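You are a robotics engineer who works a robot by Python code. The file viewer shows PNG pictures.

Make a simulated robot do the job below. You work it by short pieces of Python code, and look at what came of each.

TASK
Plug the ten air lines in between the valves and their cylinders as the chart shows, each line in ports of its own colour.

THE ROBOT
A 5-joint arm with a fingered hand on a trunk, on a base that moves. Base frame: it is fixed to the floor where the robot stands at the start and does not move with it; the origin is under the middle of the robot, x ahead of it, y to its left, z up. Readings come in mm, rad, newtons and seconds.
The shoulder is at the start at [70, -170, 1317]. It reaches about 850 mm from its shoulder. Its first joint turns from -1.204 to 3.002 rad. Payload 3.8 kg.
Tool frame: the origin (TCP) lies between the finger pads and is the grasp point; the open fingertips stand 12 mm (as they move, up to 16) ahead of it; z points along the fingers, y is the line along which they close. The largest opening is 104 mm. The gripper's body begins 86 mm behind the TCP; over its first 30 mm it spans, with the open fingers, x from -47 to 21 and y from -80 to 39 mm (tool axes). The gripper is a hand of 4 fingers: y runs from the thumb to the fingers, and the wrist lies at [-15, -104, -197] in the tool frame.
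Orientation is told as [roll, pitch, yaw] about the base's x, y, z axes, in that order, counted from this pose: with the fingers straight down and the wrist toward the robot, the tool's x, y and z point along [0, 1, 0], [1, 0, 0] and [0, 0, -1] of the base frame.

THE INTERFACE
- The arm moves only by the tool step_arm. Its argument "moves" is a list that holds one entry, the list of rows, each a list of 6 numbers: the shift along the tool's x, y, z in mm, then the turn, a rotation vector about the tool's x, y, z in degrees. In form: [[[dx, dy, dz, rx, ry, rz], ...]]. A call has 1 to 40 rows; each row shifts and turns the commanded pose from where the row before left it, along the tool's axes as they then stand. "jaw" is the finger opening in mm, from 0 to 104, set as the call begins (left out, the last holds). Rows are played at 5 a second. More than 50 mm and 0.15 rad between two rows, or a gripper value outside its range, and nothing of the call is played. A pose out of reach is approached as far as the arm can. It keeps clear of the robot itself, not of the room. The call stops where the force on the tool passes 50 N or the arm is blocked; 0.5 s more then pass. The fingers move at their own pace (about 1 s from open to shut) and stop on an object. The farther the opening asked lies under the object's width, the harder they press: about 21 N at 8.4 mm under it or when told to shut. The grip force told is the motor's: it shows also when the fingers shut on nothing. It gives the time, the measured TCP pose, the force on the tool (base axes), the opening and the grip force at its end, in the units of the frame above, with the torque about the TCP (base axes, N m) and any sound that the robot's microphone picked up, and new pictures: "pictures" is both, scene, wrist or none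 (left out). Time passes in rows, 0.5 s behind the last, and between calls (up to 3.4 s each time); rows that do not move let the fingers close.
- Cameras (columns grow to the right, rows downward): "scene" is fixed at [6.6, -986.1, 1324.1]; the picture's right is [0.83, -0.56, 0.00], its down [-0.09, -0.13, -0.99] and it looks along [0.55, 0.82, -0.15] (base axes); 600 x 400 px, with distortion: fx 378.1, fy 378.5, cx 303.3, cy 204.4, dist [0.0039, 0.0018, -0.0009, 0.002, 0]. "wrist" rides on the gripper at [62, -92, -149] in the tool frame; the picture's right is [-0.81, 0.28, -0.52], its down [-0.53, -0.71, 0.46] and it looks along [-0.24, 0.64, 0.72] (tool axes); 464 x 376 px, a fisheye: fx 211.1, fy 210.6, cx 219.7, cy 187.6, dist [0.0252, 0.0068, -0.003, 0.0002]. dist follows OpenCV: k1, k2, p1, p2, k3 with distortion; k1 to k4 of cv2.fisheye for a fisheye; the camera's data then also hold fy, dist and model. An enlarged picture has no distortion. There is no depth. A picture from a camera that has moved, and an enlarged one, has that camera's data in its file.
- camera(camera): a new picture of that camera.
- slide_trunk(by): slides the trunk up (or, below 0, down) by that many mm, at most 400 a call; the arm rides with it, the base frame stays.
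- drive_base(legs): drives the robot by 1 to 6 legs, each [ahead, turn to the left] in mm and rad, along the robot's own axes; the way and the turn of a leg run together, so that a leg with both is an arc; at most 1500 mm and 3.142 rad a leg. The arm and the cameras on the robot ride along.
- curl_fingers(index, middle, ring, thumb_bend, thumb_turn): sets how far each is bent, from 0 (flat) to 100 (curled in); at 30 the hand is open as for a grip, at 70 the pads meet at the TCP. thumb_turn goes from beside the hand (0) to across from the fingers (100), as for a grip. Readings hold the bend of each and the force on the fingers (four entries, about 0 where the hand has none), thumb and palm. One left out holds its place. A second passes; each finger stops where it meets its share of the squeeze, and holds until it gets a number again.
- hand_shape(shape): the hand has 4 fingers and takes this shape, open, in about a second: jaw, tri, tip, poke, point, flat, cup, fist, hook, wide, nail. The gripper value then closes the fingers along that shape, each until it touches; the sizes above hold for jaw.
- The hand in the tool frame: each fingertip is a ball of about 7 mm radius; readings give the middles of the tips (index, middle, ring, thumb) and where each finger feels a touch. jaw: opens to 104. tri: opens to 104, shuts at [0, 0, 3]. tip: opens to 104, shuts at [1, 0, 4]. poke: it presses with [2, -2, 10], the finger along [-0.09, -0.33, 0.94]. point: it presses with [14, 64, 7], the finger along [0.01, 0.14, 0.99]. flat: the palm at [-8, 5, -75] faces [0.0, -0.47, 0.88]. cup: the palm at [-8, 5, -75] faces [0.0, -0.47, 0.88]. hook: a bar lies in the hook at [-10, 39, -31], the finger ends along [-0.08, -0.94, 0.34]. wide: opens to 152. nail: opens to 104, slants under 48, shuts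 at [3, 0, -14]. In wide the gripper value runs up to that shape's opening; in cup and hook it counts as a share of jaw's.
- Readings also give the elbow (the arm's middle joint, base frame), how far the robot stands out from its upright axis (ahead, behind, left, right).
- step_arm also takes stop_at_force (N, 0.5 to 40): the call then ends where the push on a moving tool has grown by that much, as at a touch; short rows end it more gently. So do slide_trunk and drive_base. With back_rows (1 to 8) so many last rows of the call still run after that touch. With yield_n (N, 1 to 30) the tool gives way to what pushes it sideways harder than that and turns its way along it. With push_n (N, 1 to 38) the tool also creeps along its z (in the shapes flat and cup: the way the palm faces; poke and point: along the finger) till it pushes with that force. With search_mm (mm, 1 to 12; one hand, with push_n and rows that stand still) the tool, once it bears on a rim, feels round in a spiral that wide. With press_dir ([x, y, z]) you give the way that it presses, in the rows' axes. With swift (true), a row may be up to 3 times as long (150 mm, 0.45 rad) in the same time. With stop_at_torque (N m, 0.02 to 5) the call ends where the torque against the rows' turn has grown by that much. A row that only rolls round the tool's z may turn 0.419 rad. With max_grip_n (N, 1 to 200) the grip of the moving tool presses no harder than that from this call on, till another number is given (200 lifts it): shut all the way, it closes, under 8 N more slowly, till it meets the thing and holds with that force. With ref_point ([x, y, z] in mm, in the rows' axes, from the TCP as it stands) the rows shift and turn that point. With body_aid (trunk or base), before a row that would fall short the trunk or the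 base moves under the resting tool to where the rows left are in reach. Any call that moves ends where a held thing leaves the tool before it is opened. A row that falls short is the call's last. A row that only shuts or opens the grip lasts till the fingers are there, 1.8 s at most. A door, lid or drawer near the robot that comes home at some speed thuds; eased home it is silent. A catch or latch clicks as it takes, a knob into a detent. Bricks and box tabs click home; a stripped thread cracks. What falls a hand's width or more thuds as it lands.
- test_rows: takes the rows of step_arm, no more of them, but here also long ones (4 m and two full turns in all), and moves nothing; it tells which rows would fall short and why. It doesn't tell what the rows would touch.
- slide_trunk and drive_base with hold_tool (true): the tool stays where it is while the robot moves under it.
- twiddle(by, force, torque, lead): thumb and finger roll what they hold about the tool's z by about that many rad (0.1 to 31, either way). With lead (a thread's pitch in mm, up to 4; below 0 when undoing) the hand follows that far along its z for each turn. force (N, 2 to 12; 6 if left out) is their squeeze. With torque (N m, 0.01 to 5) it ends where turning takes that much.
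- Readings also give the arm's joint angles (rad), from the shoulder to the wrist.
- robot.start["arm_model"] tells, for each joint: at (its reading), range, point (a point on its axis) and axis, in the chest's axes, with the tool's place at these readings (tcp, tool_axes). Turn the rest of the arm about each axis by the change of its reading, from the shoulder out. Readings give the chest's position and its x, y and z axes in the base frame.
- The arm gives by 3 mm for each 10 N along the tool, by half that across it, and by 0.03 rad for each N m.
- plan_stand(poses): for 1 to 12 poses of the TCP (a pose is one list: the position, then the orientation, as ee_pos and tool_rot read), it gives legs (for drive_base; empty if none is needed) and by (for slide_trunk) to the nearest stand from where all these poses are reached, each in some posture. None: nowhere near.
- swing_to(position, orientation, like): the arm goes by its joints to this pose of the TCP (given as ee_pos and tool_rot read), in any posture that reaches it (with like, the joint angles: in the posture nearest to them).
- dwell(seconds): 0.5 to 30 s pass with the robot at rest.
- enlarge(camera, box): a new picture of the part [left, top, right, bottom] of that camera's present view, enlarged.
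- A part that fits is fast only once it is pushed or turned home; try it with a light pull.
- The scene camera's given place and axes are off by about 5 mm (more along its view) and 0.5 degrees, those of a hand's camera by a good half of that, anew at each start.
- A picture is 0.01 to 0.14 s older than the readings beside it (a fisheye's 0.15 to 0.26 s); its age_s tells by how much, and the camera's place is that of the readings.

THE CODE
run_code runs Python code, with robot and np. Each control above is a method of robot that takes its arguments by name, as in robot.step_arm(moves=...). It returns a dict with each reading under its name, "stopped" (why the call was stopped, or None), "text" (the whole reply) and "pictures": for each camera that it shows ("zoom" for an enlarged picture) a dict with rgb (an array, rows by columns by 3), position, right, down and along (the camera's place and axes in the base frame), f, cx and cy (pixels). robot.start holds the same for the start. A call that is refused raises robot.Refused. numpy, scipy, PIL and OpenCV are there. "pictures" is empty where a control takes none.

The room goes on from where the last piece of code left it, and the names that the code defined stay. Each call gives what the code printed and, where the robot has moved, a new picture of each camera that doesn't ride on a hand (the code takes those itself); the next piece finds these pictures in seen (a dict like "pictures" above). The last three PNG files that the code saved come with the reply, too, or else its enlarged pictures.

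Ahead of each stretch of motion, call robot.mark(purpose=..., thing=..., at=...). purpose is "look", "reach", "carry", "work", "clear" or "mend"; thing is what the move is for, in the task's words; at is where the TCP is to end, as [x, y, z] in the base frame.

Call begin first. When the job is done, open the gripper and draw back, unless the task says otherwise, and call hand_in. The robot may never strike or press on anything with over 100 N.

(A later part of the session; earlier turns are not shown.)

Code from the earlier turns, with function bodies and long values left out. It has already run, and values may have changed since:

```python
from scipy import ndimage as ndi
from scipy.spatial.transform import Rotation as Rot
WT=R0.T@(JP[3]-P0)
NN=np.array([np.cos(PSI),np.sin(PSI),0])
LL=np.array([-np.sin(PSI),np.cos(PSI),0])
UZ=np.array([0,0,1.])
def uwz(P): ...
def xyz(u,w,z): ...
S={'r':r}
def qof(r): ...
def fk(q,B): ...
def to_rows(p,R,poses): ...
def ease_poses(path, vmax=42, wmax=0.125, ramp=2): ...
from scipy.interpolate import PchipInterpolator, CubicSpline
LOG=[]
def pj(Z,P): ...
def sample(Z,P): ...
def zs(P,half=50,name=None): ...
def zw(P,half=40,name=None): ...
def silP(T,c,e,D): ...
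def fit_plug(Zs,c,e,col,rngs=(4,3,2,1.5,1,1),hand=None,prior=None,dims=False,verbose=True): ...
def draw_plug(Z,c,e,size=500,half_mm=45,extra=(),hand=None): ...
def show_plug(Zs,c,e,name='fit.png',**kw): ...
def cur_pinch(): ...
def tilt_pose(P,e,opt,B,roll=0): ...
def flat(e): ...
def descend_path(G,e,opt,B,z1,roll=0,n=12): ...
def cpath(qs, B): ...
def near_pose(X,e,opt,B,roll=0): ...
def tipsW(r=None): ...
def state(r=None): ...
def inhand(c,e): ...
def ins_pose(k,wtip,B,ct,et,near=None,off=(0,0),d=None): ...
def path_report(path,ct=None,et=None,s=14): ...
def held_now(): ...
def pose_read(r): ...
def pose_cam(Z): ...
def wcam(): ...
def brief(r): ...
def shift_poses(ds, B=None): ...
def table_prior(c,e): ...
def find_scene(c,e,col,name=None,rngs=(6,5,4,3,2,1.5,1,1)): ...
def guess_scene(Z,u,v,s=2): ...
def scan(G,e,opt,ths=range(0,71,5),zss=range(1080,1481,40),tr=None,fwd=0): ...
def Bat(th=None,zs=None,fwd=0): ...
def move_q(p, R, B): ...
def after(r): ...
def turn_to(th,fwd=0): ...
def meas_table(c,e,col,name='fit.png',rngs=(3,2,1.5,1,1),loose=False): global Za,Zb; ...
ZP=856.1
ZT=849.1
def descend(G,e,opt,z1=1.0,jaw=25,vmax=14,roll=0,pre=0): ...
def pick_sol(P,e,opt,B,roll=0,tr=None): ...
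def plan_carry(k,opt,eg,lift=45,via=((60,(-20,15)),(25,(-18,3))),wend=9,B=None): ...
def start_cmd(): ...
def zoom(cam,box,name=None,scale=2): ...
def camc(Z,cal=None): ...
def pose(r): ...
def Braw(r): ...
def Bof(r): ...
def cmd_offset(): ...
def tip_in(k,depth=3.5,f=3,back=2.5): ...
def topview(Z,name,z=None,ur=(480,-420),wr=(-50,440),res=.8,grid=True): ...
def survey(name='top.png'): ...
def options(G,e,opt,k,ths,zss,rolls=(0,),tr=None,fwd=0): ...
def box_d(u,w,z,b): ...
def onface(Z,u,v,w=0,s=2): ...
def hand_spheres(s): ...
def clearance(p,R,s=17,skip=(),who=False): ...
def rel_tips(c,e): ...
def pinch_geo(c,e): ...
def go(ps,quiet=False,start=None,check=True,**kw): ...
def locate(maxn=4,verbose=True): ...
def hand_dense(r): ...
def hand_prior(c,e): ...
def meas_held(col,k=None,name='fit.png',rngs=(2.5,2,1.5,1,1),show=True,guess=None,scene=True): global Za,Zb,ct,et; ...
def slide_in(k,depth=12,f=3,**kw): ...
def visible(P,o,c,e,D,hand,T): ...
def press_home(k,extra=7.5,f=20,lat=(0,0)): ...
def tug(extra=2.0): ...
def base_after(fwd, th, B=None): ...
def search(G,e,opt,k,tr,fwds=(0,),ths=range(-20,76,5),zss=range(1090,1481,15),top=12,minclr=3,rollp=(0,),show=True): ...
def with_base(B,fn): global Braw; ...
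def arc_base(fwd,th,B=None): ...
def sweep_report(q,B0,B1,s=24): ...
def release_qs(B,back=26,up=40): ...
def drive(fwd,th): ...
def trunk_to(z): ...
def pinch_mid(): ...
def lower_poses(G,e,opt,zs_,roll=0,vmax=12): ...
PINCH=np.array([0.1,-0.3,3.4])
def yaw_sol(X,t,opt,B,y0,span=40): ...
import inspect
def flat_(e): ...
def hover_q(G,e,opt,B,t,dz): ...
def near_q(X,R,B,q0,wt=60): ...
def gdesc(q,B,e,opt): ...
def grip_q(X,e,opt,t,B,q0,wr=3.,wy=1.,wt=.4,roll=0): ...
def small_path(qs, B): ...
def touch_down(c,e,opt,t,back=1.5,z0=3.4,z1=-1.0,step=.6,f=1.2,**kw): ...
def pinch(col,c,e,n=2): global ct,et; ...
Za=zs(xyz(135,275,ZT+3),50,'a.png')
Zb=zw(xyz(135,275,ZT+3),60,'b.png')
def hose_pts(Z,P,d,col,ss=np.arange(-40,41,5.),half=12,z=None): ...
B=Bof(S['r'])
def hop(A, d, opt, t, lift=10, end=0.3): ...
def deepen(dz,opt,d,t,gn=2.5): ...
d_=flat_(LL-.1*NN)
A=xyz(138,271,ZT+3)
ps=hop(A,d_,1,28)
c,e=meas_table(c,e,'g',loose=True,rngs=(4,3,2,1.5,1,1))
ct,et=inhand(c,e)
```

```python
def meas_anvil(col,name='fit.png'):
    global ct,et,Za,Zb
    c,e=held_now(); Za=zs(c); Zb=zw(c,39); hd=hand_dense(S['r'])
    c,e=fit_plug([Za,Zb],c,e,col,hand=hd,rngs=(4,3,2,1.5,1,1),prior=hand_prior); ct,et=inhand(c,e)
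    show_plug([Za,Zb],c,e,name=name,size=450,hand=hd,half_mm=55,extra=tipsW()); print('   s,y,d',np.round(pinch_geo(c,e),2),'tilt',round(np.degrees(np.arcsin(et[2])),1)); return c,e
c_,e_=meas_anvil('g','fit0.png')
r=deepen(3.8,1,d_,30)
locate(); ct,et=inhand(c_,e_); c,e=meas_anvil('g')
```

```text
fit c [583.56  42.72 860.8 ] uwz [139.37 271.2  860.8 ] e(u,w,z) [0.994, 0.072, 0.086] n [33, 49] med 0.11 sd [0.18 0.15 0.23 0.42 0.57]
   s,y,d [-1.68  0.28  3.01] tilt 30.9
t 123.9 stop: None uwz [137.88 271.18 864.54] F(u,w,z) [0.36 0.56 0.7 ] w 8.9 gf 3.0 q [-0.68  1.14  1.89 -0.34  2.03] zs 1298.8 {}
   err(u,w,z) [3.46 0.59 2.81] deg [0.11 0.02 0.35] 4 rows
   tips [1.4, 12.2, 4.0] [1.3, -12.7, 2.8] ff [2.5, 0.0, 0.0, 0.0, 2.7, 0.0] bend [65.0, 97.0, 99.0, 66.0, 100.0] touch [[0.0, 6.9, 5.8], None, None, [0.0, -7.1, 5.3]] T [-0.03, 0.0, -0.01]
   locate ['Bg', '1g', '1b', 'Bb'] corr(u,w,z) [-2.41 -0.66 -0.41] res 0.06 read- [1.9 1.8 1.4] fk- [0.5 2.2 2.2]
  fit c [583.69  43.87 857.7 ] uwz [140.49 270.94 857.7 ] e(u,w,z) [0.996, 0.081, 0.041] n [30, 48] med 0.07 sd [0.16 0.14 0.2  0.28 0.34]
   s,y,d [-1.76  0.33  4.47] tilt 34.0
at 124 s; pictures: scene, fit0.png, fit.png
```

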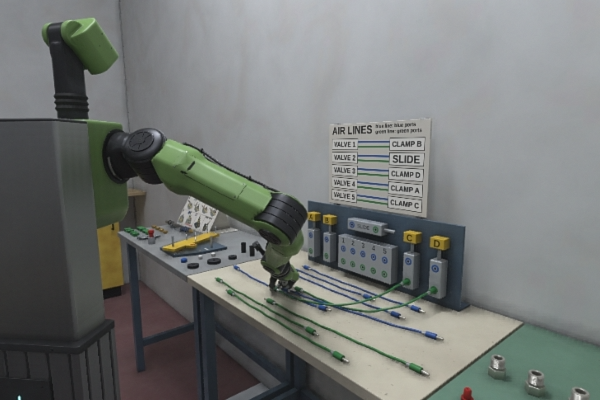

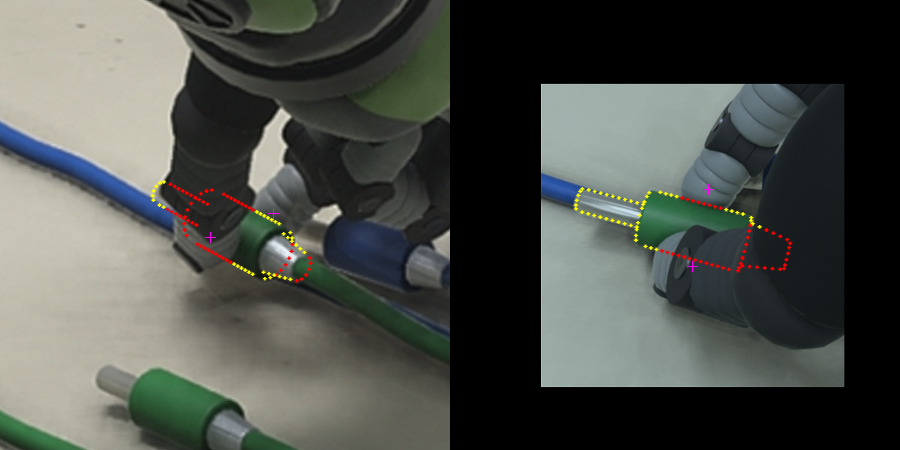

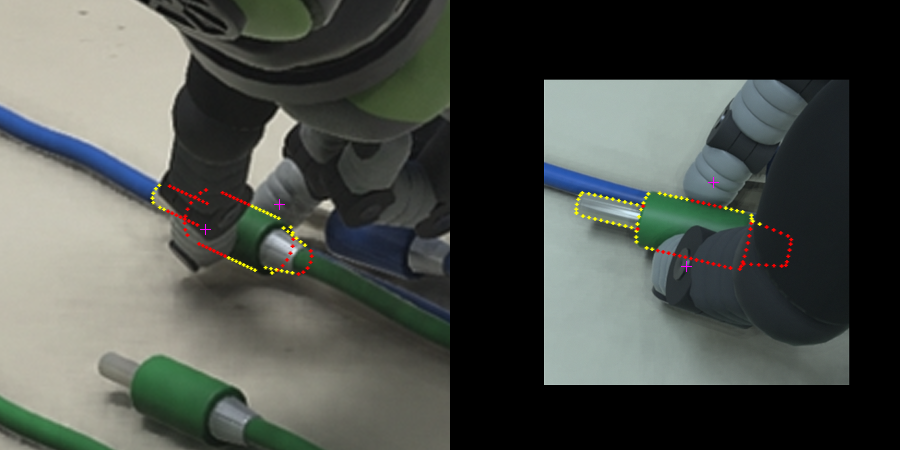

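```python
Za=zs(c,30,'a.png'); Zb=zw(c,50,'b.png')
for Z in (Za,Zb):
    o_,P_,d2,a_=hose_pts(Z,xyz(165,272,ZT+3),LL,'b',np.arange(-70,71,7.),half=16); print([np.round(uwz(P_+d2*s+a_*x)[:2],1).tolist()+[round(float(w),2)] for s,x,w in o_])
print(uwz(tipsW()[0]),uwz(tipsW()[1]),uwz(cur_pinch()), cmd_offset())
for x in LOG[-4:]: print(np.round(uwz(pose_read(x)[0]),1),np.round(uwz(fk(qof(x),Braw(x))[0]),1),np.round(uwz(pose(x)[0]),1))
```

```text
[[193.0, 263.0, 0.8], [200.0, 262.4, 0.78], [207.0, 262.0, 0.78], [214.0, 261.5, 0.8], [221.0, 261.1, 0.81], [228.0, 261.4, 0.91], [235.0, 262.2, 0.96]]
[[179.0, 263.7, 0.93], [186.0, 263.5, 0.93]]
[139.88 258.76 861.74] [137.16 283.53 862.45] [137.51 271.11 861.35] [ 0.77  0.3  -0.05]
[133.4 318.  863. ] [132.8 319.2 863.1] [133.3 318.4 860.9]
[133.3 317.9 862.7] [132.1 318.3 862.7] [130.8 318.6 861.5]
[136.6 268.5 867.3] [136.2 270.1 867.9] [134.4 270.6 865.5]
[137.  268.6 865.4] [137.6 270.  866.3] [135.4 270.7 864. ]
at 124 s; pictures: scene, a.png, b.png
```

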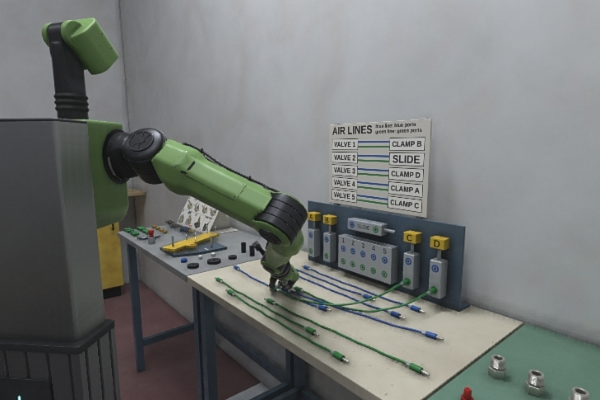

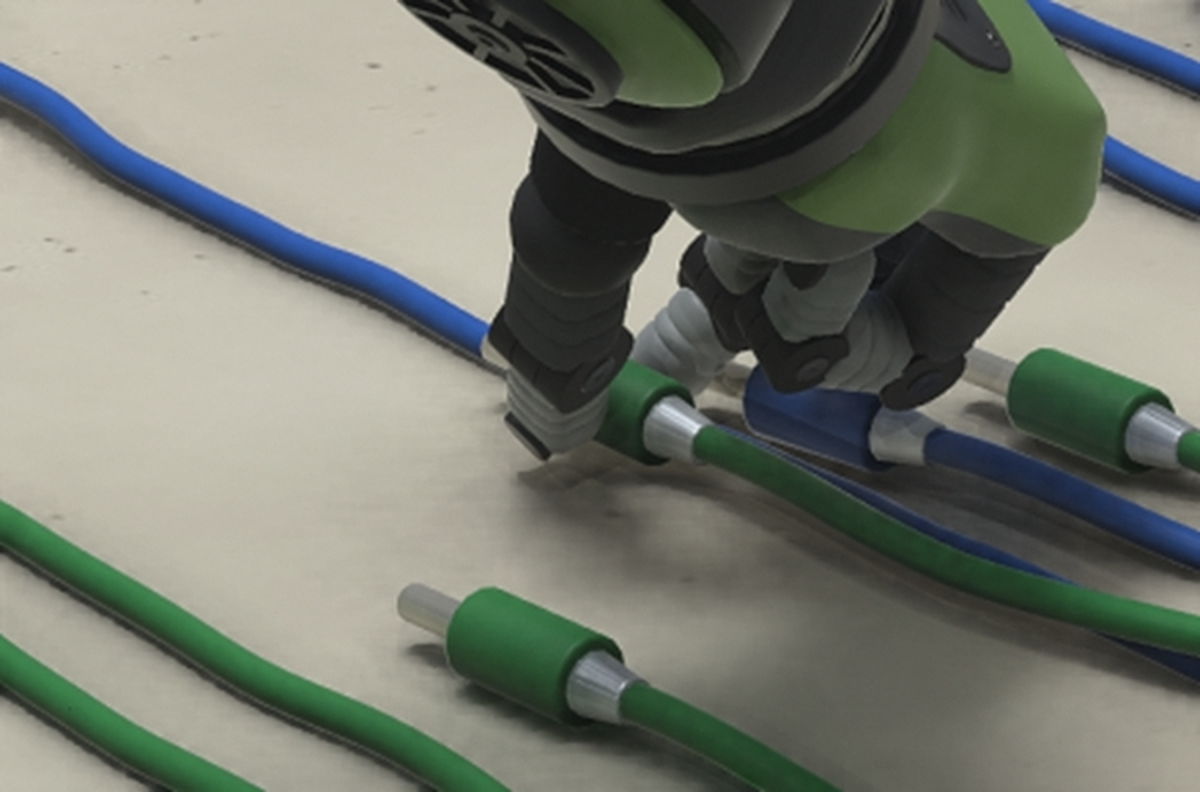

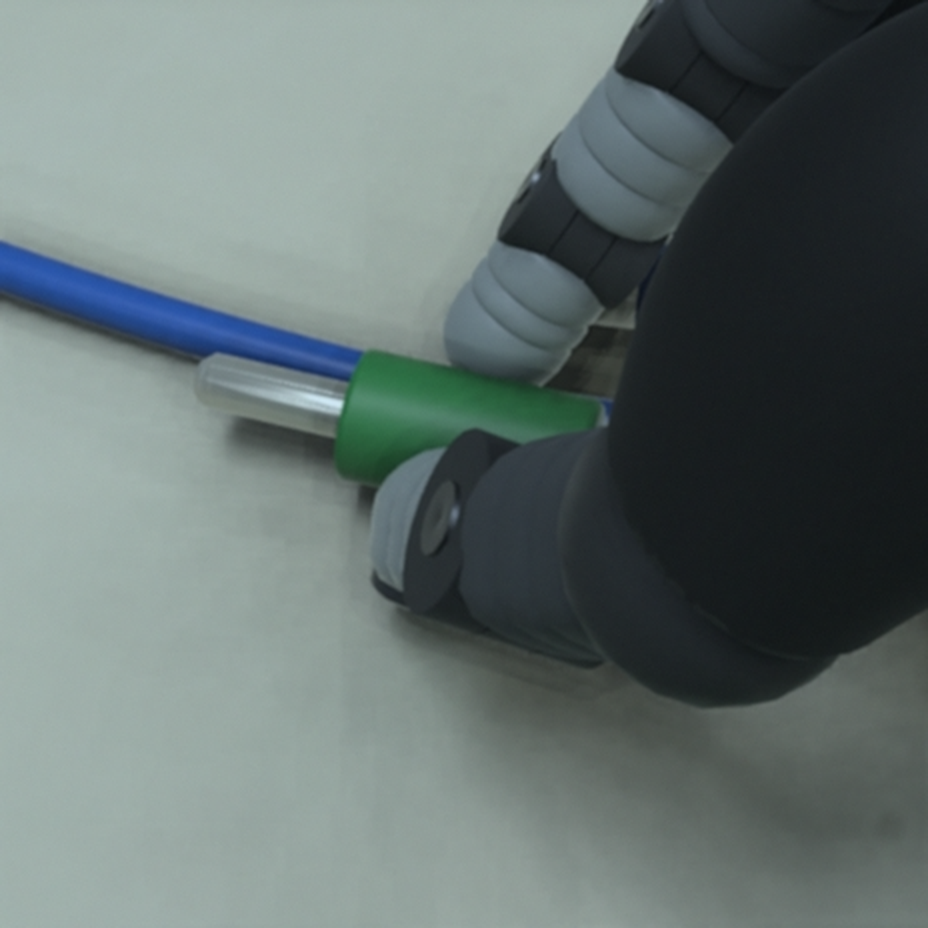

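```python
print(S['r']['text']); print(robot.test_rows(moves=[[[0,0,0,0,0,0]]])['text']); print(np.round(uwz(S['cmd'][0]),1))
```

```text
clock: 123.9
ee_pos: [586.4, 40.7, 865.4]
tool_rot: [0.635, -0.012, 0.189]
contact_force: [-0.6, 0.3, 0.7]
torque: [-0.03, 0.0, -0.01]
gripper_width: 8.9
grasp_force: 3.0
shape: tip
bend: [65.0, 97.0, 99.0, 66.0, 100.0]
finger forces: [2.5, 0.0, 0.0, 0.0, 2.7, 0.0]
fingertips: [[1.4, 12.2, 4.0], [-8.5, -3.1, -53.2], [-25.1, -6.8, -62.2], [1.3, -12.7, 2.8]]
touch: [[0.0, 6.9, 5.8], -, -, [0.0, -7.1, 5.3]]
joint angles: [-0.682, 1.143, 0.0, 1.89, 0.0, -0.337, 2.033]
elbow: [401.2, -320.8, 1171.7]
joints allow a turn about the tool's z of: [0.0, 0.0]
trunk travel left (down, up): [-751.0, 189.0]
robot x, y, heading: [28.4, -16.1, 0.871]
stands out: [425.0, 272.0, 309.0, 552.0]
chest position: [29.4, -15.1, 1298.8]
chest axes: [[0.6425, 0.7663, 0.0], [-0.7663, 0.6425, 0.0003], [0.0002, -0.0002, 1.0]]
every row is in reach
fingertips at the last pose, as now bent (base frame): [[597.0, 45.0, 862.0], [589.0, 0.0, 902.0], [589.0, -18.0, 899.0], [572.0, 40.0, 862.0]]
[134.4 270.6 861.7]
at 124 s; pictures: scene
```

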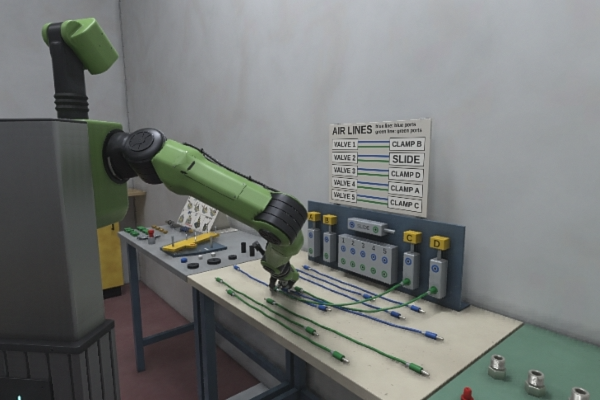

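```python
robot.mark(purpose='mend',thing='green air line to valve 5',at=[float(x) for x in cur_pinch()-16*NN])
B=Bof(S['r']); P0=cur_pinch(); e=flat_(e); q=qof(S['r']); qs=[]
for f in (.25,.7,1): q=grip_q(P0-16*f*NN+.8*f*UZ,e,1,30,B,q); qs.append(q)
print(gdesc(q,B,e,1))
r=go(small_path(qs,B)); state(); locate(); c,e=meas_anvil('g')
```

```text
{'yaw': -58.1, 'roll': -53.0, 't': -36.5}
Traceback (most recent call last):
  File "code102", line 5, in <module>
    r=go(small_path(qs,B)); state(); locate(); c,e=meas_anvil('g')
  File "code66", line 6, in go
    if not t.startswith('every row'): raise RuntimeError(t)
                                      ^^^^^^^^^^^^^^^^^^^^^
RuntimeError: would fall short: row 1, 2, 3 (row 1: the arm can't take that pose from this posture; short by 1006.0 mm and 1.344 rad; no clear posture reaches the last pose from here; with body_aid the robot looks for a place from which the rows are in reach)
fingertips at the last pose, as now bent (base frame): [[472.0, -84.0, -144.0], [507.0, -102.0, -97.0], [505.0, -116.0, -87.0], [462.0, -74.0, -123.0]]
at 124 s; pictures: scene
```

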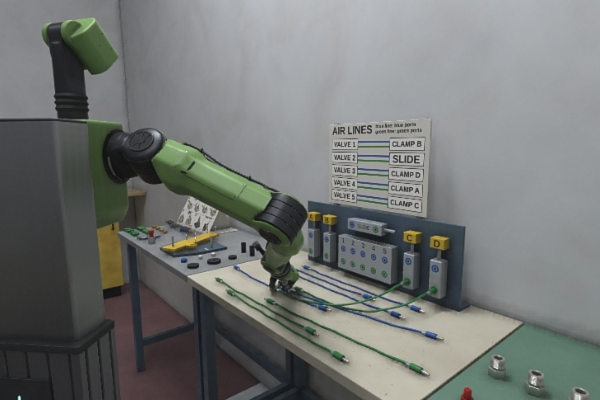

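```python
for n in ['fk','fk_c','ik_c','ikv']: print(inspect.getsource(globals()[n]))
print(robot.start['arm_model'])
import types
used=set()
for k,v in list(globals().items()):
    if isinstance(v,types.FunctionType):
        def names(co):
            s=set(co.co_names)
            for x in co.co_consts:
                if isinstance(x,types.CodeType): s|=names(x)
            return s
        used|=names(v.__code__)
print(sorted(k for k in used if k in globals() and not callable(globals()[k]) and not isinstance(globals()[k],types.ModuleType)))
```

```text
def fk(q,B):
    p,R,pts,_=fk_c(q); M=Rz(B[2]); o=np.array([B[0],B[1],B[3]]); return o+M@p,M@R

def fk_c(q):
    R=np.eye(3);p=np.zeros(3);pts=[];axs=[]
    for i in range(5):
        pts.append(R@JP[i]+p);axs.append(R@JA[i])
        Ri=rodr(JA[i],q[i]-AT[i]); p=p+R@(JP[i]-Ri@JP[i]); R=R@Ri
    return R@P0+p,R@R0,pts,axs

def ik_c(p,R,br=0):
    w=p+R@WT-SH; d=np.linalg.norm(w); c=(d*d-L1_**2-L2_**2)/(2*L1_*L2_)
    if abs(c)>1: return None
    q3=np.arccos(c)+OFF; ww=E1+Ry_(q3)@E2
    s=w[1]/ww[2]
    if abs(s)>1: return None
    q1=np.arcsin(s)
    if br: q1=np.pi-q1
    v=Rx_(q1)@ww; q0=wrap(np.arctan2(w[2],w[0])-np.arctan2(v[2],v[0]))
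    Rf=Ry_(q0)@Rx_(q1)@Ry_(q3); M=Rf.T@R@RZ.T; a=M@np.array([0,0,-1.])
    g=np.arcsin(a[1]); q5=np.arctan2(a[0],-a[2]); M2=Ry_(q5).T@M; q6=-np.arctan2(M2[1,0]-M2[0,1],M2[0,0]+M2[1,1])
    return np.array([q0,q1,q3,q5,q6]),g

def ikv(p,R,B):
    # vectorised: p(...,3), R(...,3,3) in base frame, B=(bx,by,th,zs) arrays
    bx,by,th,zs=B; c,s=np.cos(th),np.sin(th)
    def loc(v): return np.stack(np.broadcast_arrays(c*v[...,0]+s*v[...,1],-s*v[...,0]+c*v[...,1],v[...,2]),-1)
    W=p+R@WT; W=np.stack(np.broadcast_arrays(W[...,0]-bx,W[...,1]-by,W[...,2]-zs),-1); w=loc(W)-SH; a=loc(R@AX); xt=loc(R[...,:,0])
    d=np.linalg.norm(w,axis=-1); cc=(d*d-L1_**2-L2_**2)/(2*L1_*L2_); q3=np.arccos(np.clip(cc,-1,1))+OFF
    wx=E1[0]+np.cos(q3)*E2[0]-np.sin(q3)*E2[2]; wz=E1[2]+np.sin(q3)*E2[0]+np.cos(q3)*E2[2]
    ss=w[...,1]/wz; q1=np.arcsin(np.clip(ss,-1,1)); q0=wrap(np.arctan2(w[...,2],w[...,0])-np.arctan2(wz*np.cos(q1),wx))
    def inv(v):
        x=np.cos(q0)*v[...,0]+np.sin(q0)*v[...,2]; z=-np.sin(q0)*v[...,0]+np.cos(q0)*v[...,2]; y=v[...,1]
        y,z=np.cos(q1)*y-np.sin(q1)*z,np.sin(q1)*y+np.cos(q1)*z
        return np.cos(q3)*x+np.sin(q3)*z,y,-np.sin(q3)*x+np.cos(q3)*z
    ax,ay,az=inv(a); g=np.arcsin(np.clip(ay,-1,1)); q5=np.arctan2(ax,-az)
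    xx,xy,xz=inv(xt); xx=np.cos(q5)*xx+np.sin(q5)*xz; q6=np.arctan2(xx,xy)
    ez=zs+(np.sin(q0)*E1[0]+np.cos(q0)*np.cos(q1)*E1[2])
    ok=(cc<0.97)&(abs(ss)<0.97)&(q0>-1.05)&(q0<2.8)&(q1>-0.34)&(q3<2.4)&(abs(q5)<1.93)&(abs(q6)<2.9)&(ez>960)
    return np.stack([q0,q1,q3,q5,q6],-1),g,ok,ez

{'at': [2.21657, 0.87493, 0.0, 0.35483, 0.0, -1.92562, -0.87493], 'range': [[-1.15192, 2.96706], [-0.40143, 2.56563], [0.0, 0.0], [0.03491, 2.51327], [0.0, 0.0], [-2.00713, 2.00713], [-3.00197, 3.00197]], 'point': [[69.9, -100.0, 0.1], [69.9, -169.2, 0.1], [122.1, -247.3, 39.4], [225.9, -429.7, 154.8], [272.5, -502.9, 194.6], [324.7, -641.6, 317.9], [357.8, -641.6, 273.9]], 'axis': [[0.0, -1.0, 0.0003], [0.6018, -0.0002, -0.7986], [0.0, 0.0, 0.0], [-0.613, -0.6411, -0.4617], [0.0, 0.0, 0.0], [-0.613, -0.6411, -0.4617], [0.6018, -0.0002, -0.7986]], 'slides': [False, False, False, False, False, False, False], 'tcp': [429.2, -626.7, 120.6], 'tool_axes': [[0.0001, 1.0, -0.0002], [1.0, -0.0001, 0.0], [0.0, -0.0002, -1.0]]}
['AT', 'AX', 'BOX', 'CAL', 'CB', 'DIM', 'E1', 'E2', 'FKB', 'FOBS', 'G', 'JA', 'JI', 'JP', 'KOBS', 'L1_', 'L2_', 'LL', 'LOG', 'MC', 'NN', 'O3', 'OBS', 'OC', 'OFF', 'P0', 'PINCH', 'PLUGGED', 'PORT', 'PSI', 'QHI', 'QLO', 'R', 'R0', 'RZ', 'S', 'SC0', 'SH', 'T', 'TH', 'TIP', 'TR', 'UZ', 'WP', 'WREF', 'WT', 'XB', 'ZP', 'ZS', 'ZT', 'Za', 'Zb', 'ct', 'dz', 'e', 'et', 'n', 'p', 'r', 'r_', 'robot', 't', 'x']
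at 124 s; pictures: none, as the robot has not moved
```

```python
P0=np.array(robot.start['arm_model']['tcp'],float)
for x in LOG[-4:]: print(np.round(uwz(fk(qof(x),Braw(x))[0]),1))
CONST={k:np.copy(globals()[k]) for k in ['AT','AX','CB','DIM','E1','E2','FKB','JA','JP','LL','MC','NN','O3','OC','P0','PINCH','QHI','QLO','R0','RZ','SH','UZ','WT','ZP','ZT','TIP','OFF']}
_go=go
def go(*a,**k):
    for n_,v_ in CONST.items(): assert np.array_equal(globals()[n_],v_),n_
    return _go(*a,**k)
B=Bof(S['r']); Pa=cur_pinch(); q=qof(S['r']); qs=[]
for f in (.25,.7,1): q=grip_q(Pa-16*f*NN+.8*f*UZ,e,1,30,B,q); qs.append(q)
print(gdesc(q,B,e,1)); print(np.round(to_rows(*pose(S['r']),small_path(qs,B)),1))
```

```text
[132.8 319.2 863.1]
[132.1 318.3 862.7]
[136.2 270.1 867.9]
[137.6 270.  866.3]
{'yaw': -0.1, 'roll': 0.1, 't': 32.9}
[[ 0.4 -4.  -0.   0.2 -0.5  0.6]
 [ 0.7 -7.2  0.   0.2 -1.8 -0.1]
 [ 0.5 -4.8  0.   0.1 -1.1 -0. ]]
at 124 s; pictures: none, as the robot has not moved
```

```python
r=go(small_path(qs,B)); state(); locate(); c,e=meas_anvil('g')
```

```text
t 124.9 stop: None uwz [138.76 285.47 864.77] F(u,w,z) [-0.39 -0.76 -0.2 ] w 8.9 gf 2.5 q [-0.71  1.16  1.97 -0.46  2.02] zs 1298.8 {}
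   err(u,w,z) [ 3.14 -1.19 -0.19] deg [ 0.   -0.35 -0.2 ] 3 rows
   tips [1.4, 12.2, 4.0] [-0.3, -13.3, 3.3] ff [2.5, 0.1, 0.0, 0.0, 2.4, 0.0] bend [65.0, 97.0, 99.0, 66.0, 100.0] touch [[0.0, 7.0, 6.4], None, None, [-0.1, -7.3, 4.9]] T [0.01, -0.01, -0.02]
   locate ['Bg', '1g', '1b', 'Bb'] corr(u,w,z) [-3.18  0.9  -0.37] res 0.06 read- [0.8 1.8 1.5] fk- [0.3 1.4 1.3]
  fit c [567.62  41.15 858.66] uwz [139.54 287.21 858.66] e(u,w,z) [0.995, 0.096, 0.001] n [28, 51] med 0.1 sd [0.16 0.13 0.2  0.29 0.36]
   s,y,d [-1.7   0.16  2.86] tilt 32.7
at 125 s; pictures: scene, fit.png
```

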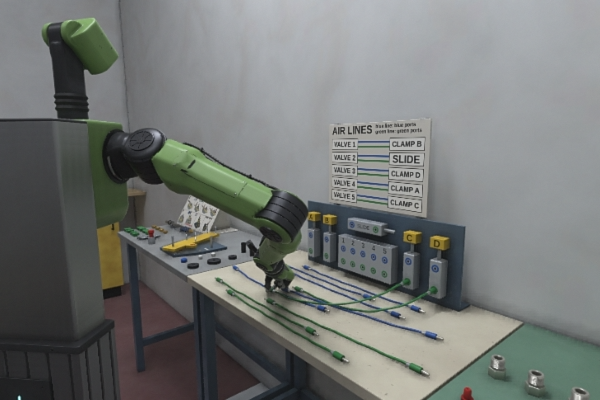

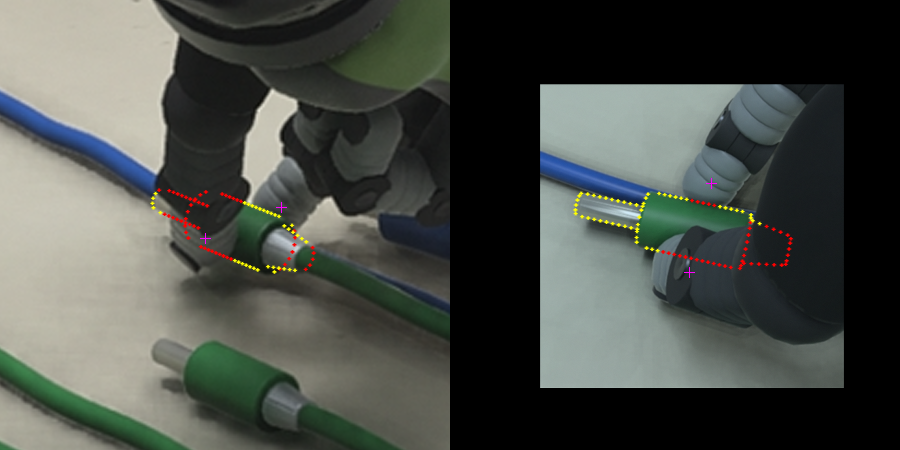

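```python
Za=zs(c,50); Zb=zw(c,60)
for Z in (Za,Zb):
    o_,P_,d2,a_=hose_pts(Z,xyz(165,276,ZT+3),LL,'b',np.arange(-70,71,7.),half=16); print([np.round(uwz(P_+d2*s+a_*x)[:2],1).tolist()+[round(float(w),2)] for s,x,w in o_])
B=Bof(S['r'])
def dirp(deg): return LL*np.cos(np.radians(deg))-NN*np.sin(np.radians(deg))   # + : toward the robot
for u in (140,165):
  for a in (-40,-30,-20,20,30):
    d2=dirp(a); q=grip_q(xyz(u,279,ZP+7),d2,1,33,B,qof(S['r']),wy=2,wr=1,wt=.5); print(u,a,q,gdesc(q,B,d2,1))
```

```text
[[200.0, 275.8, 0.76], [207.0, 274.9, 0.76], [221.0, 273.3, 0.78], [228.0, 273.0, 0.84], [235.0, 273.4, 0.93]]
[[158.0, 278.3, 0.84], [165.0, 278.4, 0.89], [172.0, 278.3, 0.91], [179.0, 278.1, 0.91], [186.0, 277.7, 0.92], [193.0, 277.3, 0.91], [200.0, 276.7, 0.91], [207.0, 276.0, 0.92]]
140 -40 [-0.34  0.69  2.12 -1.42  2.  ] {'yaw': 0.2, 'roll': -5.6, 't': 26.6}
140 -30 [-0.43  0.78  2.12 -1.22  1.98] {'yaw': 0.2, 'roll': -3.0, 't': 28.6}
140 -20 [-0.53  0.89  2.1  -0.99  1.99] {'yaw': 0.0, 'roll': -1.1, 't': 30.8}
140 20 [-0.69  1.17  1.81 -0.09  1.85] {'yaw': -1.0, 'roll': 6.0, 't': 35.3}
140 30 [-0.69  1.17  1.8  -0.04  1.64] {'yaw': -1.5, 'roll': 11.6, 't': 28.7}
165 -40 [-0.26  0.61  2.11 -1.46  1.92] {'yaw': 0.4, 'roll': -7.7, 't': 26.8}
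165 -30 [-0.35  0.68  2.11 -1.27  1.87] {'yaw': 0.3, 'roll': -4.2, 't': 28.9}
165 -20 [-0.44  0.77  2.09 -1.04  1.86] {'yaw': 0.1, 'roll': -1.1, 't': 31.5}
165 20 [-0.61  1.02  1.82 -0.11  1.69] {'yaw': -2.3, 'roll': 11.6, 't': 37.4}
165 30 [-0.6   1.03  1.83 -0.09  1.47] {'yaw': -2.4, 'roll': 17.6, 't': 28.7}
at 125 s; pictures: 418_zoom.png, 419_zoom.png
```

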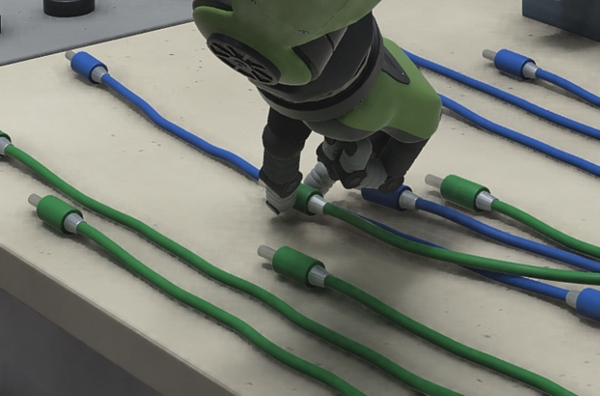

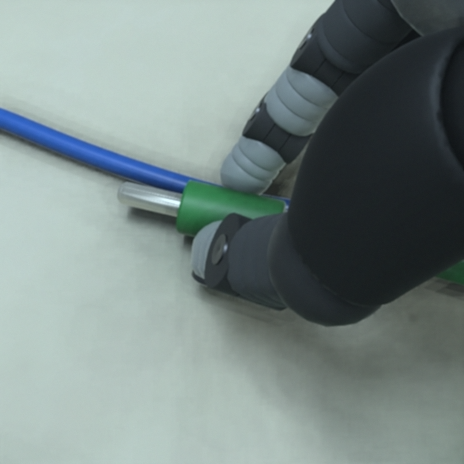

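```python
WBOX=None
def wfix(name=None):
    # fixed enlargement round the pinch
    global WBOX
    if WBOX is None:
        p,R=pose(S['r']); u,v=pj(wcam(),p+R@PINCH); WBOX=[int(round(u-39)),int(round(v-39)),int(round(u+39)),int(round(v+39))]
    return zoom('wrist',WBOX,name)
def rel_fit(col):
    # plug in the hand from the wrist picture alone, centred between the tips' mean y
    c,e=held_now(); Z=wfix(); p,R=pose(S['r'])
    pr=lambda c,e: np.array([((R.T@(c-p))[1]+.4)/.05,(R.T@e)[1]/.05])
    c,e=fit_plug([Z],c,e,col,hand=hand_dense(S['r']),rngs=(3,2,1.5,1,1),prior=pr,verbose=False); a,b=inhand(c,e)
    out=np.array([-b[2]*np.sign(b[0]),0,abs(b[0])]); print('   rel: t',S['r']['clock'],'d',round((a-PINCH)@out,2),'s',round((PINCH-a)@b,2),'tilt',round(np.degrees(np.arcsin(b[2])),1),'yaw',round(np.degrees(np.arcsin(b[1])),1)); return Z
Zr0=rel_fit('g')
d2=dirp(-28); B=Bof(S['r']); Pa=cur_pinch(); X=xyz(160,278.3,866.3)-1.7*d2; q1=grip_q(X,d2,1,31,B,qof(S['r']),wy=2,wr=1.5,wt=.5); print(gdesc(q1,B,d2,1))
qs=[qof(S['r']),near_q(Pa+8*UZ,pose(S['r'])[1],B,qof(S['r'])),near_q(X+4*UZ,fk(q1,B)[1],B,q1),q1]
path=cpath(qs,B); ps=ease_poses(path,vmax=14,wmax=.14,ramp=1); print([np.round(uwz(p+R@PINCH),1).tolist() for p,R in ps])
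r=go(ps,max_grip_n=5); state(); locate(); Zr1=rel_fit('g'); c,e=meas_anvil('g')
```

```text
rel: t 124.9 d 2.98 s -2.26 tilt 32.1 yaw -1.8
{'yaw': 0.5, 'roll': -2.3, 't': 26.7}
[[136.8, 286.5, 867.4], [139.9, 279.9, 874.0], [139.9, 268.9, 877.5], [140.2, 262.0, 879.3], [143.3, 261.6, 879.0], [150.8, 269.0, 875.9], [157.6, 277.7, 871.3], [158.5, 279.1, 866.3]]
t 127.0 stop: None uwz [157.48 280.49 869.4 ] F(u,w,z) [-0.26 -1.48  2.1 ] w 7.4 gf 3.7 q [-0.36  0.7   2.13 -1.28  1.83] zs 1298.8 {}
   err(u,w,z) [0.6  1.02 0.12] deg [-0.1   0.08  0.12] 8 rows
   tips [0.9, 7.1, 2.3] [0.4, -8.3, 1.6] ff [1.6, 0.0, 0.1, 0.0, 1.1, 0.0] bend [70.0, 97.0, 99.0, 68.0, 100.0] touch [[-3.1, 7.0, 8.8], None, None, [-1.4, -5.1, 7.3]] T [0.01, 0.01, -0.01]
   locate ['Bg', 'Bb', '1g', '1b'] corr(u,w,z) [-1.03  0.74  0.42] res 0.11 read- [0.1 2.7 0.5] fk- [0.5 2.  1.6]
   rel: t 127.0 d -4.11 s 5.21 tilt 73.9 yaw -6.9
  fit c [570.46  57.24 859.51] uwz [155.23 282.63 859.51] e(u,w,z) [0.82, -0.451, -0.352] n [11, 15] med 0.1 sd [0.3  0.15 0.28 0.75 0.64]
   s,y,d [-0.37  0.38  9.3 ] tilt 47.0
at 127 s; pictures: scene, fit.png
```

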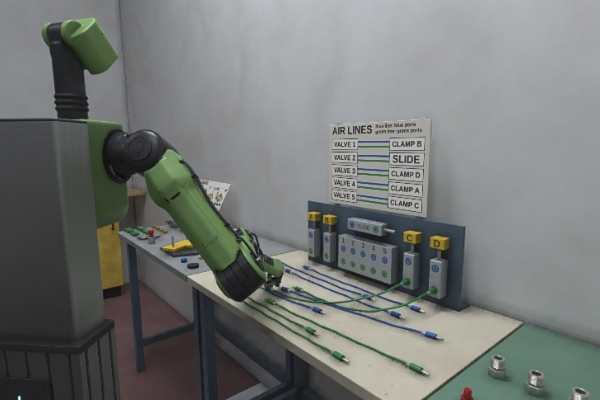

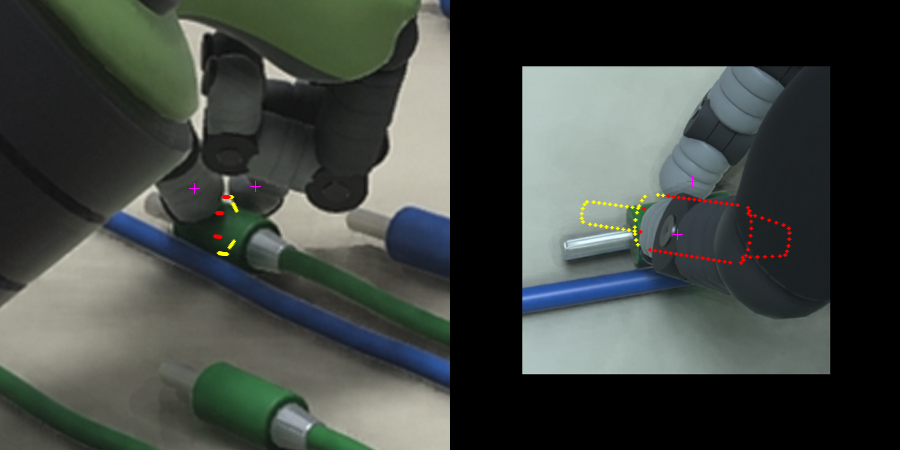

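```python
B=Bof(S['r']); Pa=cur_pinch(); q=qof(S['r']); Ra=pose(S['r'])[1]; qs=[]
for h in (4,9): q=near_q(Pa+h*UZ,Ra,B,q); qs.append(q)
robot.mark(purpose='mend',thing='green air line to valve 5',at=[float(x) for x in Pa+9*UZ])
r=go(small_path(qs,B),jaw=30,max_grip_n=200); state(); locate()
Za=zs(xyz(155,272,ZP),30,'a.png'); Zb=zw(xyz(155,272,ZP),55,'b.png')
```

```text
t 128.0 stop: None uwz [157.42 280.02 877.35] F(u,w,z) [-1.1   0.02  0.6 ] w 26.8 gf 0.1 q [-0.36  0.72  2.15 -1.31  1.84] zs 1298.8 {}
   err(u,w,z) [ 1.16 -1.4  -1.43] deg [-0.22 -0.05  0.28] 2 rows
   tips [0.0, 22.3, 3.8] [-0.8, -22.5, 3.1] ff [0.0, 0.0, 0.0, 0.0, 0.0, 0.0] bend [58.0, 94.0, 95.0, 59.0, 100.0] touch None T [0.0, 0.01, 0.04]
   locate ['Bg', 'Bb', '1g', '1b'] corr(u,w,z) [-1.14  0.58  0.22] res 0.1 read- [0.  0.7 1.3] fk- [0.2 1.5 2. ]
at 128 s; pictures: scene, a.png, b.png
```

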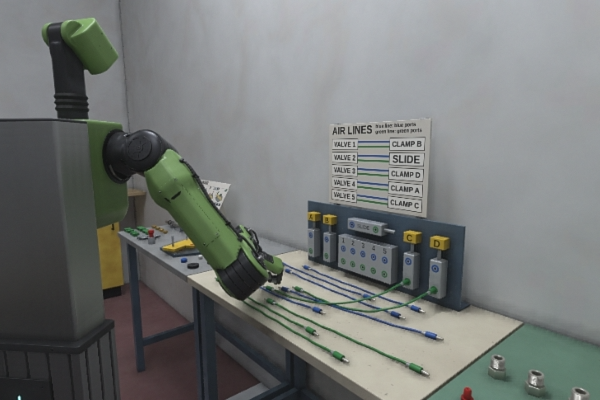

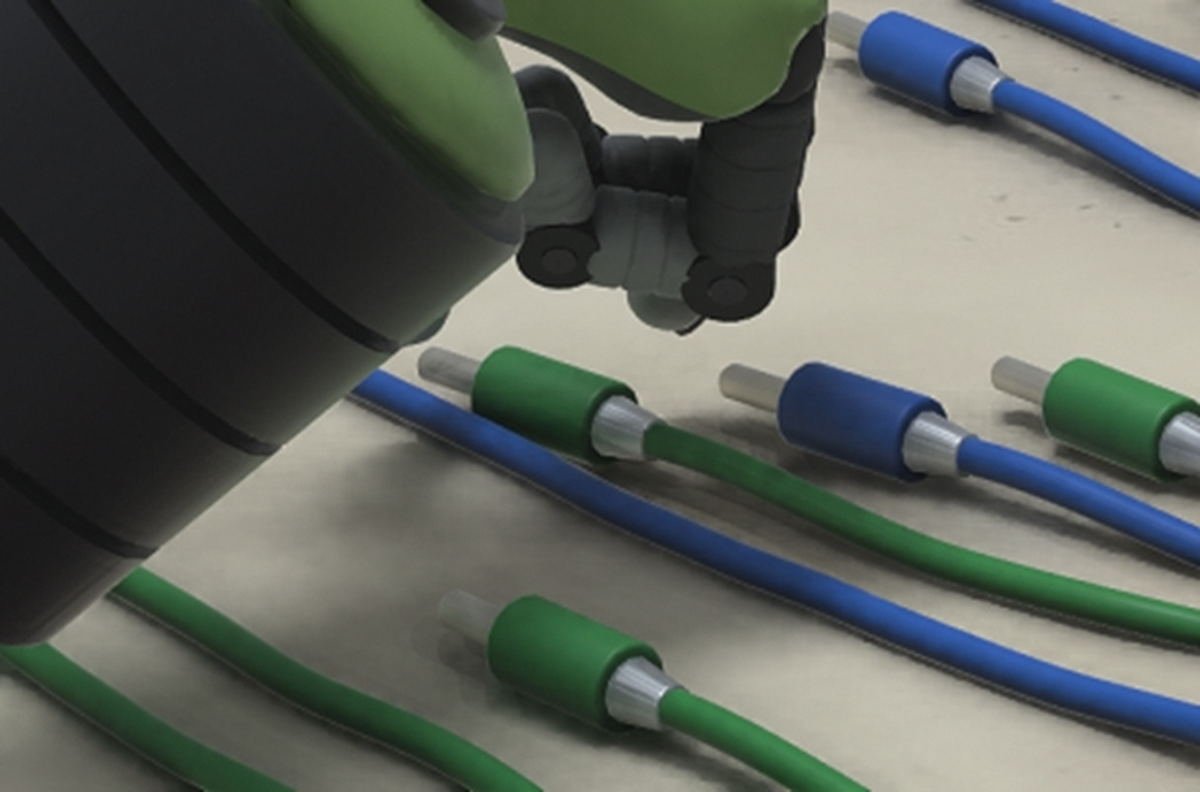

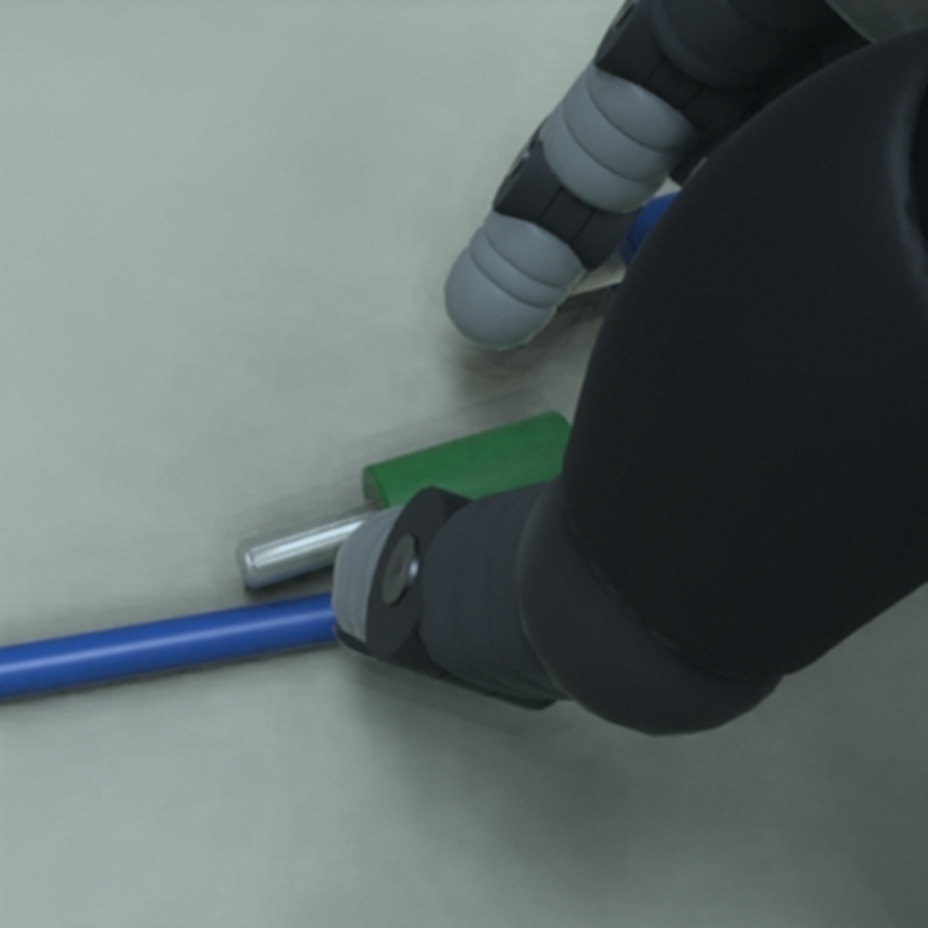

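```python
c,e=meas_table(xyz(157,276,ZP),dirp(5),'g',rngs=(6,5,4,3,2,1.5,1,1))
for Z in (Za,Zb):
    o_,P_,d2,a_=hose_pts(Z,xyz(165,287,ZT+3),LL,'b',np.arange(-70,71,7.),half=16); print([np.round(uwz(P_+d2*s+a_*x)[:2],1).tolist()+[round(float(w),2)] for s,x,w in o_])
print(S['r']['elbow'], uwz(pose(S['r'])[0]+pose(S['r'])[1]@WT))
```

```text
fit c [573.26  56.93 856.17] uwz [154.61 279.88 856.17] e(u,w,z) [0.984, 0.176, 0.008] n [65, 39] med 0.02 sd [0.08 0.12 0.08 0.26 0.24]
[[95.0, 289.5, 0.86], [102.0, 289.9, 0.83], [109.0, 290.2, 0.85], [116.0, 290.9, 0.84], [123.0, 291.1, 0.77], [144.0, 290.6, 0.81], [151.0, 290.1, 0.87], [158.0, 290.0, 0.94], [165.0, 289.7, 0.93], [172.0, 291.0, 0.81], [179.0, 291.1, 0.84], [186.0, 291.2, 0.85]]
[[179.0, 291.4, 0.91], [186.0, 291.6, 0.92], [193.0, 291.7, 0.92]]
[332.7, -261.7, 1050.0] [ 112.4   415.6  1050.56]
at 128 s; pictures: fit.png
```

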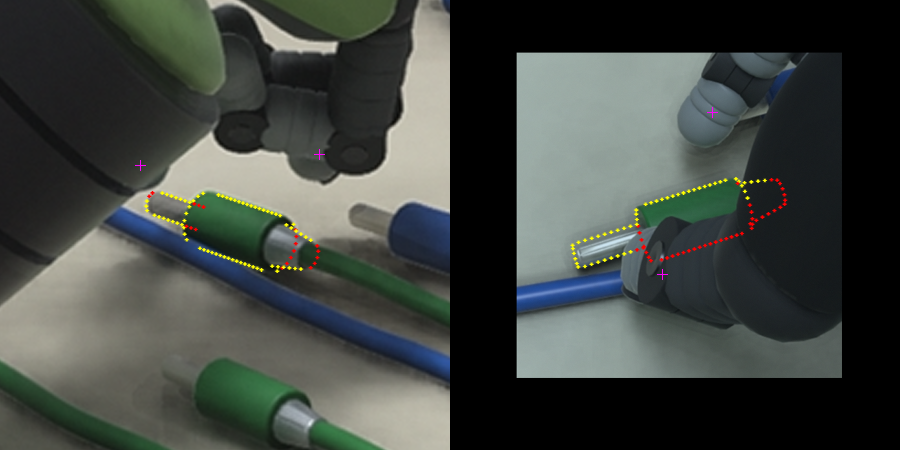

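```python
e=flat_(e); G=c-1.5*e; G[2]=ZP
scan(G+2*UZ,e,1,ths=[50],zss=range(1240,1321,10))
B=Bof(S['r'])
for dz in (0,-10,-20,-30,-40):
    B1=B.copy(); B1[3]+=dz; q=grip_q(G+2*UZ,e,1,30,B1,np.array([-.68,1.12,1.97,-.5,2.]),wy=.6); p,R=fk(q,B1); a,b=R.T@(c+2*UZ-p),R.T@e
    x=ins_pose('5g',-18,B1,a,b); print(dz,q,gdesc(q,B1,e,1),'ins',round(np.degrees(x[0])),x[1],np.round(clearance(x[2],x[3],14)))
```

```text
opt 1 zs:  1240  1250  1260  1270  1280  1290  1300  1310  1320
th  50        .     .     .    35    42     .     .     .     .
0 [-0.64  1.04  1.86 -0.25  2.02] {'yaw': -6.1, 'roll': -0.0, 't': 43.1} ins 6 [ 0.25  0.89  1.06 -1.28  2.51] [ 6. 54. 48.]
-10 [-0.67  1.12  1.89 -0.26  2.04] {'yaw': -3.8, 'roll': 0.1, 't': 40.9} ins 3 [ 0.24  0.91  1.09 -1.31  2.44] [ 6. 57. 47.]
-20 [-0.7   1.21  1.93 -0.3   2.08] {'yaw': -1.5, 'roll': 0.2, 't': 37.6} ins 0 [ 0.26  0.92  1.1  -1.34  2.34] [ 7. 62. 47.]
-30 [-0.74  1.32  1.98 -0.38  2.12] {'yaw': -0.0, 'roll': 0.1, 't': 33.1} ins -2 [ 0.31  0.92  1.08 -1.4   2.22] [ 7. 63. 47.]
-40 [-0.76  1.4   2.06 -0.54  2.19] {'yaw': -2.8, 'roll': 0.2, 't': 29.1} ins -2 [ 0.42  0.91  1.01 -1.47  2.14] [ 6. 64. 49.]
at 128 s; pictures: none, as the robot has not moved
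```

```python
def cart_path(pts,q1,B,n=40,q0=None,blend=True):
    # pinch point follows a smooth curve through pts; joints follow the straight joint line as nearly as they can
    q0=qof(S['r']) if q0 is None else q0; p,R=fk(q0,B); p1,R1=fk(q1,B); X=np.array([p+R@PINCH]+list(pts)+[p1+R1@PINCH])
    d=np.r_[0,np.cumsum(np.linalg.norm(np.diff(X,axis=0),axis=1)+1e-3)]; f=PchipInterpolator(d/d[-1],X); out=[]; q=q0
    for s in np.linspace(0,1,n):
        h=s*s*(3-2*s); qj=q0+(q1-q0)*h; Rj=fk(qj,B)[1]; q=near_q(f(s),Rj,B,qj); out.append(fk(q,B))
    if not blend: return out
    pm,Rm=pose(S['r']); dp=pm-out[0][0]; dR=Rot.from_matrix(Rm@out[0][1].T).as_rotvec()
    return [(a+dp*(1-i/(n-1)),Rot.from_rotvec(dR*(1-i/(n-1))).as_matrix()@b) for i,(a,b) in enumerate(out)]
B1=B.copy(); B1[3]-=26; q1=grip_q(G+2*UZ-1.5*NN,e,1,30,B1,np.array([-.72,1.26,1.95,-.35,2.1]),wy=.6); print(q1,gdesc(q1,B1,e,1))
path=cart_path([],q1,B); ps=ease_poses(path); print([np.round(uwz(p+R@PINCH),1).tolist() for p,R in ps]); path_report(path,s=30)
r=go(ps); r=trunk_to(Braw(S['r'])[3]-20); locate(); c,e=meas_table(c,e,'g'); print(rel_tips(c,e))
```

```text
[-0.73  1.28  1.97 -0.35  2.1 ] {'yaw': -0.3, 'roll': 0.1, 't': 34.6}
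[[157.2, 280.5, 876.0], [156.6, 280.6, 877.1], [156.0, 280.7, 878.4], [155.4, 280.8, 879.5], [154.9, 280.8, 880.6], [154.3, 280.9, 881.8], [153.8, 281.0, 882.8], [153.1, 281.1, 884.1]]
min clr wall 229 table 31 plugs 99
t 129.9 stop: None uwz [154.76 278.61 887.87] F(u,w,z) [ 0.67 -0.28 -0.4 ] w 28.4 gf 0.1 q [-0.72  1.27  1.96 -0.35  2.09] zs 1298.6 {}
   err(u,w,z) [ 3.56 -1.88  1.02] deg [ 0.37 -0.28 -0.22] 8 rows
t 130.8 stop: None uwz [154.41 279.45 867.  ] F(u,w,z) [-0.03  0.61 -0.6 ] w 28.4 gf 0.1 q [-0.72  1.27  1.96 -0.36  2.09] zs 1279.2 {}
   B [28.79, -13.502, 0.873, 1277.617]
   locate ['Bg', 'Bb', '1g', '1b'] corr(u,w,z) [-2.94 -0.72 -0.25] res 0.11 read- [ 1.2 -0.   2.5] fk- [0.4 2.2 2. ]
  fit c [572.83  57.1  856.44] uwz [154.83 280.3  856.44] e(u,w,z) [0.985, 0.172, 0.002] n [38, 61] med 0.05 sd [0.11 0.12 0.13 0.31 0.38]
[[ -1.79 -23.09   7.16]
 [ -2.4   21.72   7.03]]
at 131 s; pictures: scene, fit.png
```

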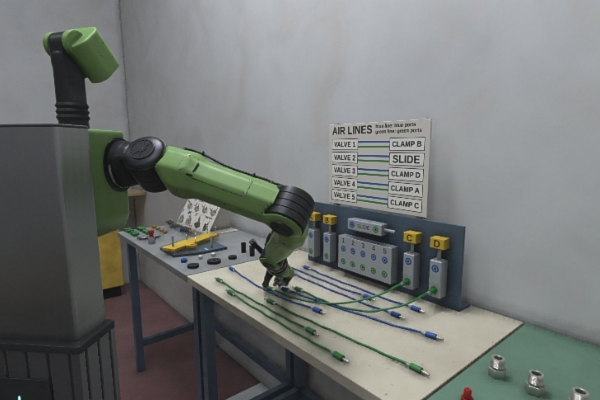

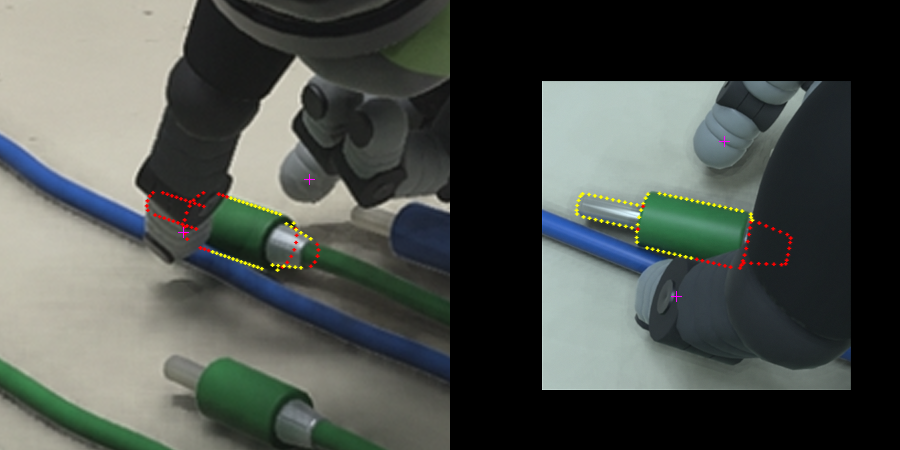

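```python
r=after(robot.slide_trunk(by=-8,stop_at_force=1.5)); state(); locate(); print(rel_tips(c,e)); c,e=meas_table(c,e,'g'); print(rel_tips(c,e))
```

```text
t 132.1 stop: the force on the tool changed by as much as was asked; the commanded pose is now the measured one uwz [154.83 279.   861.06] F(u,w,z) [-0.57 -0.64  0.5 ] w 28.9 gf 0.1 q [-0.72  1.28  1.97 -0.36  2.1 ] zs 1271.2 {}
   B [28.336, -14.083, 0.873, 1269.367]
   tips [0.0, 22.3, 3.8] [-0.8, -22.5, 3.1] ff [0.0, 0.1, 0.0, 0.0, 0.6, 0.0] bend [57.0, 93.0, 95.0, 58.0, 100.0] touch [None, None, None, [-5.9, -24.9, 9.8]] T [0.01, 0.02, 0.02]
   locate ['Bg', '1g', 'Bb', '1b'] corr(u,w,z) [-3.06 -0.4   0.42] res 0.06 read- [1.3 2.4 0.6] fk- [0.2 2.3 1.5]
[[ -1.52 -23.4    1.91]
 [ -2.15  21.41   1.89]]
  fit c [573.1   57.4  856.28] uwz [155.1  280.   856.28] e(u,w,z) [0.984, 0.175, 0.006] n [36, 64] med 0.05 sd [0.11 0.12 0.14 0.32 0.4 ]
[[ -1.79 -23.05   2.07]
 [ -2.28  21.76   2.06]]
at 132 s; pictures: scene, fit.png
```

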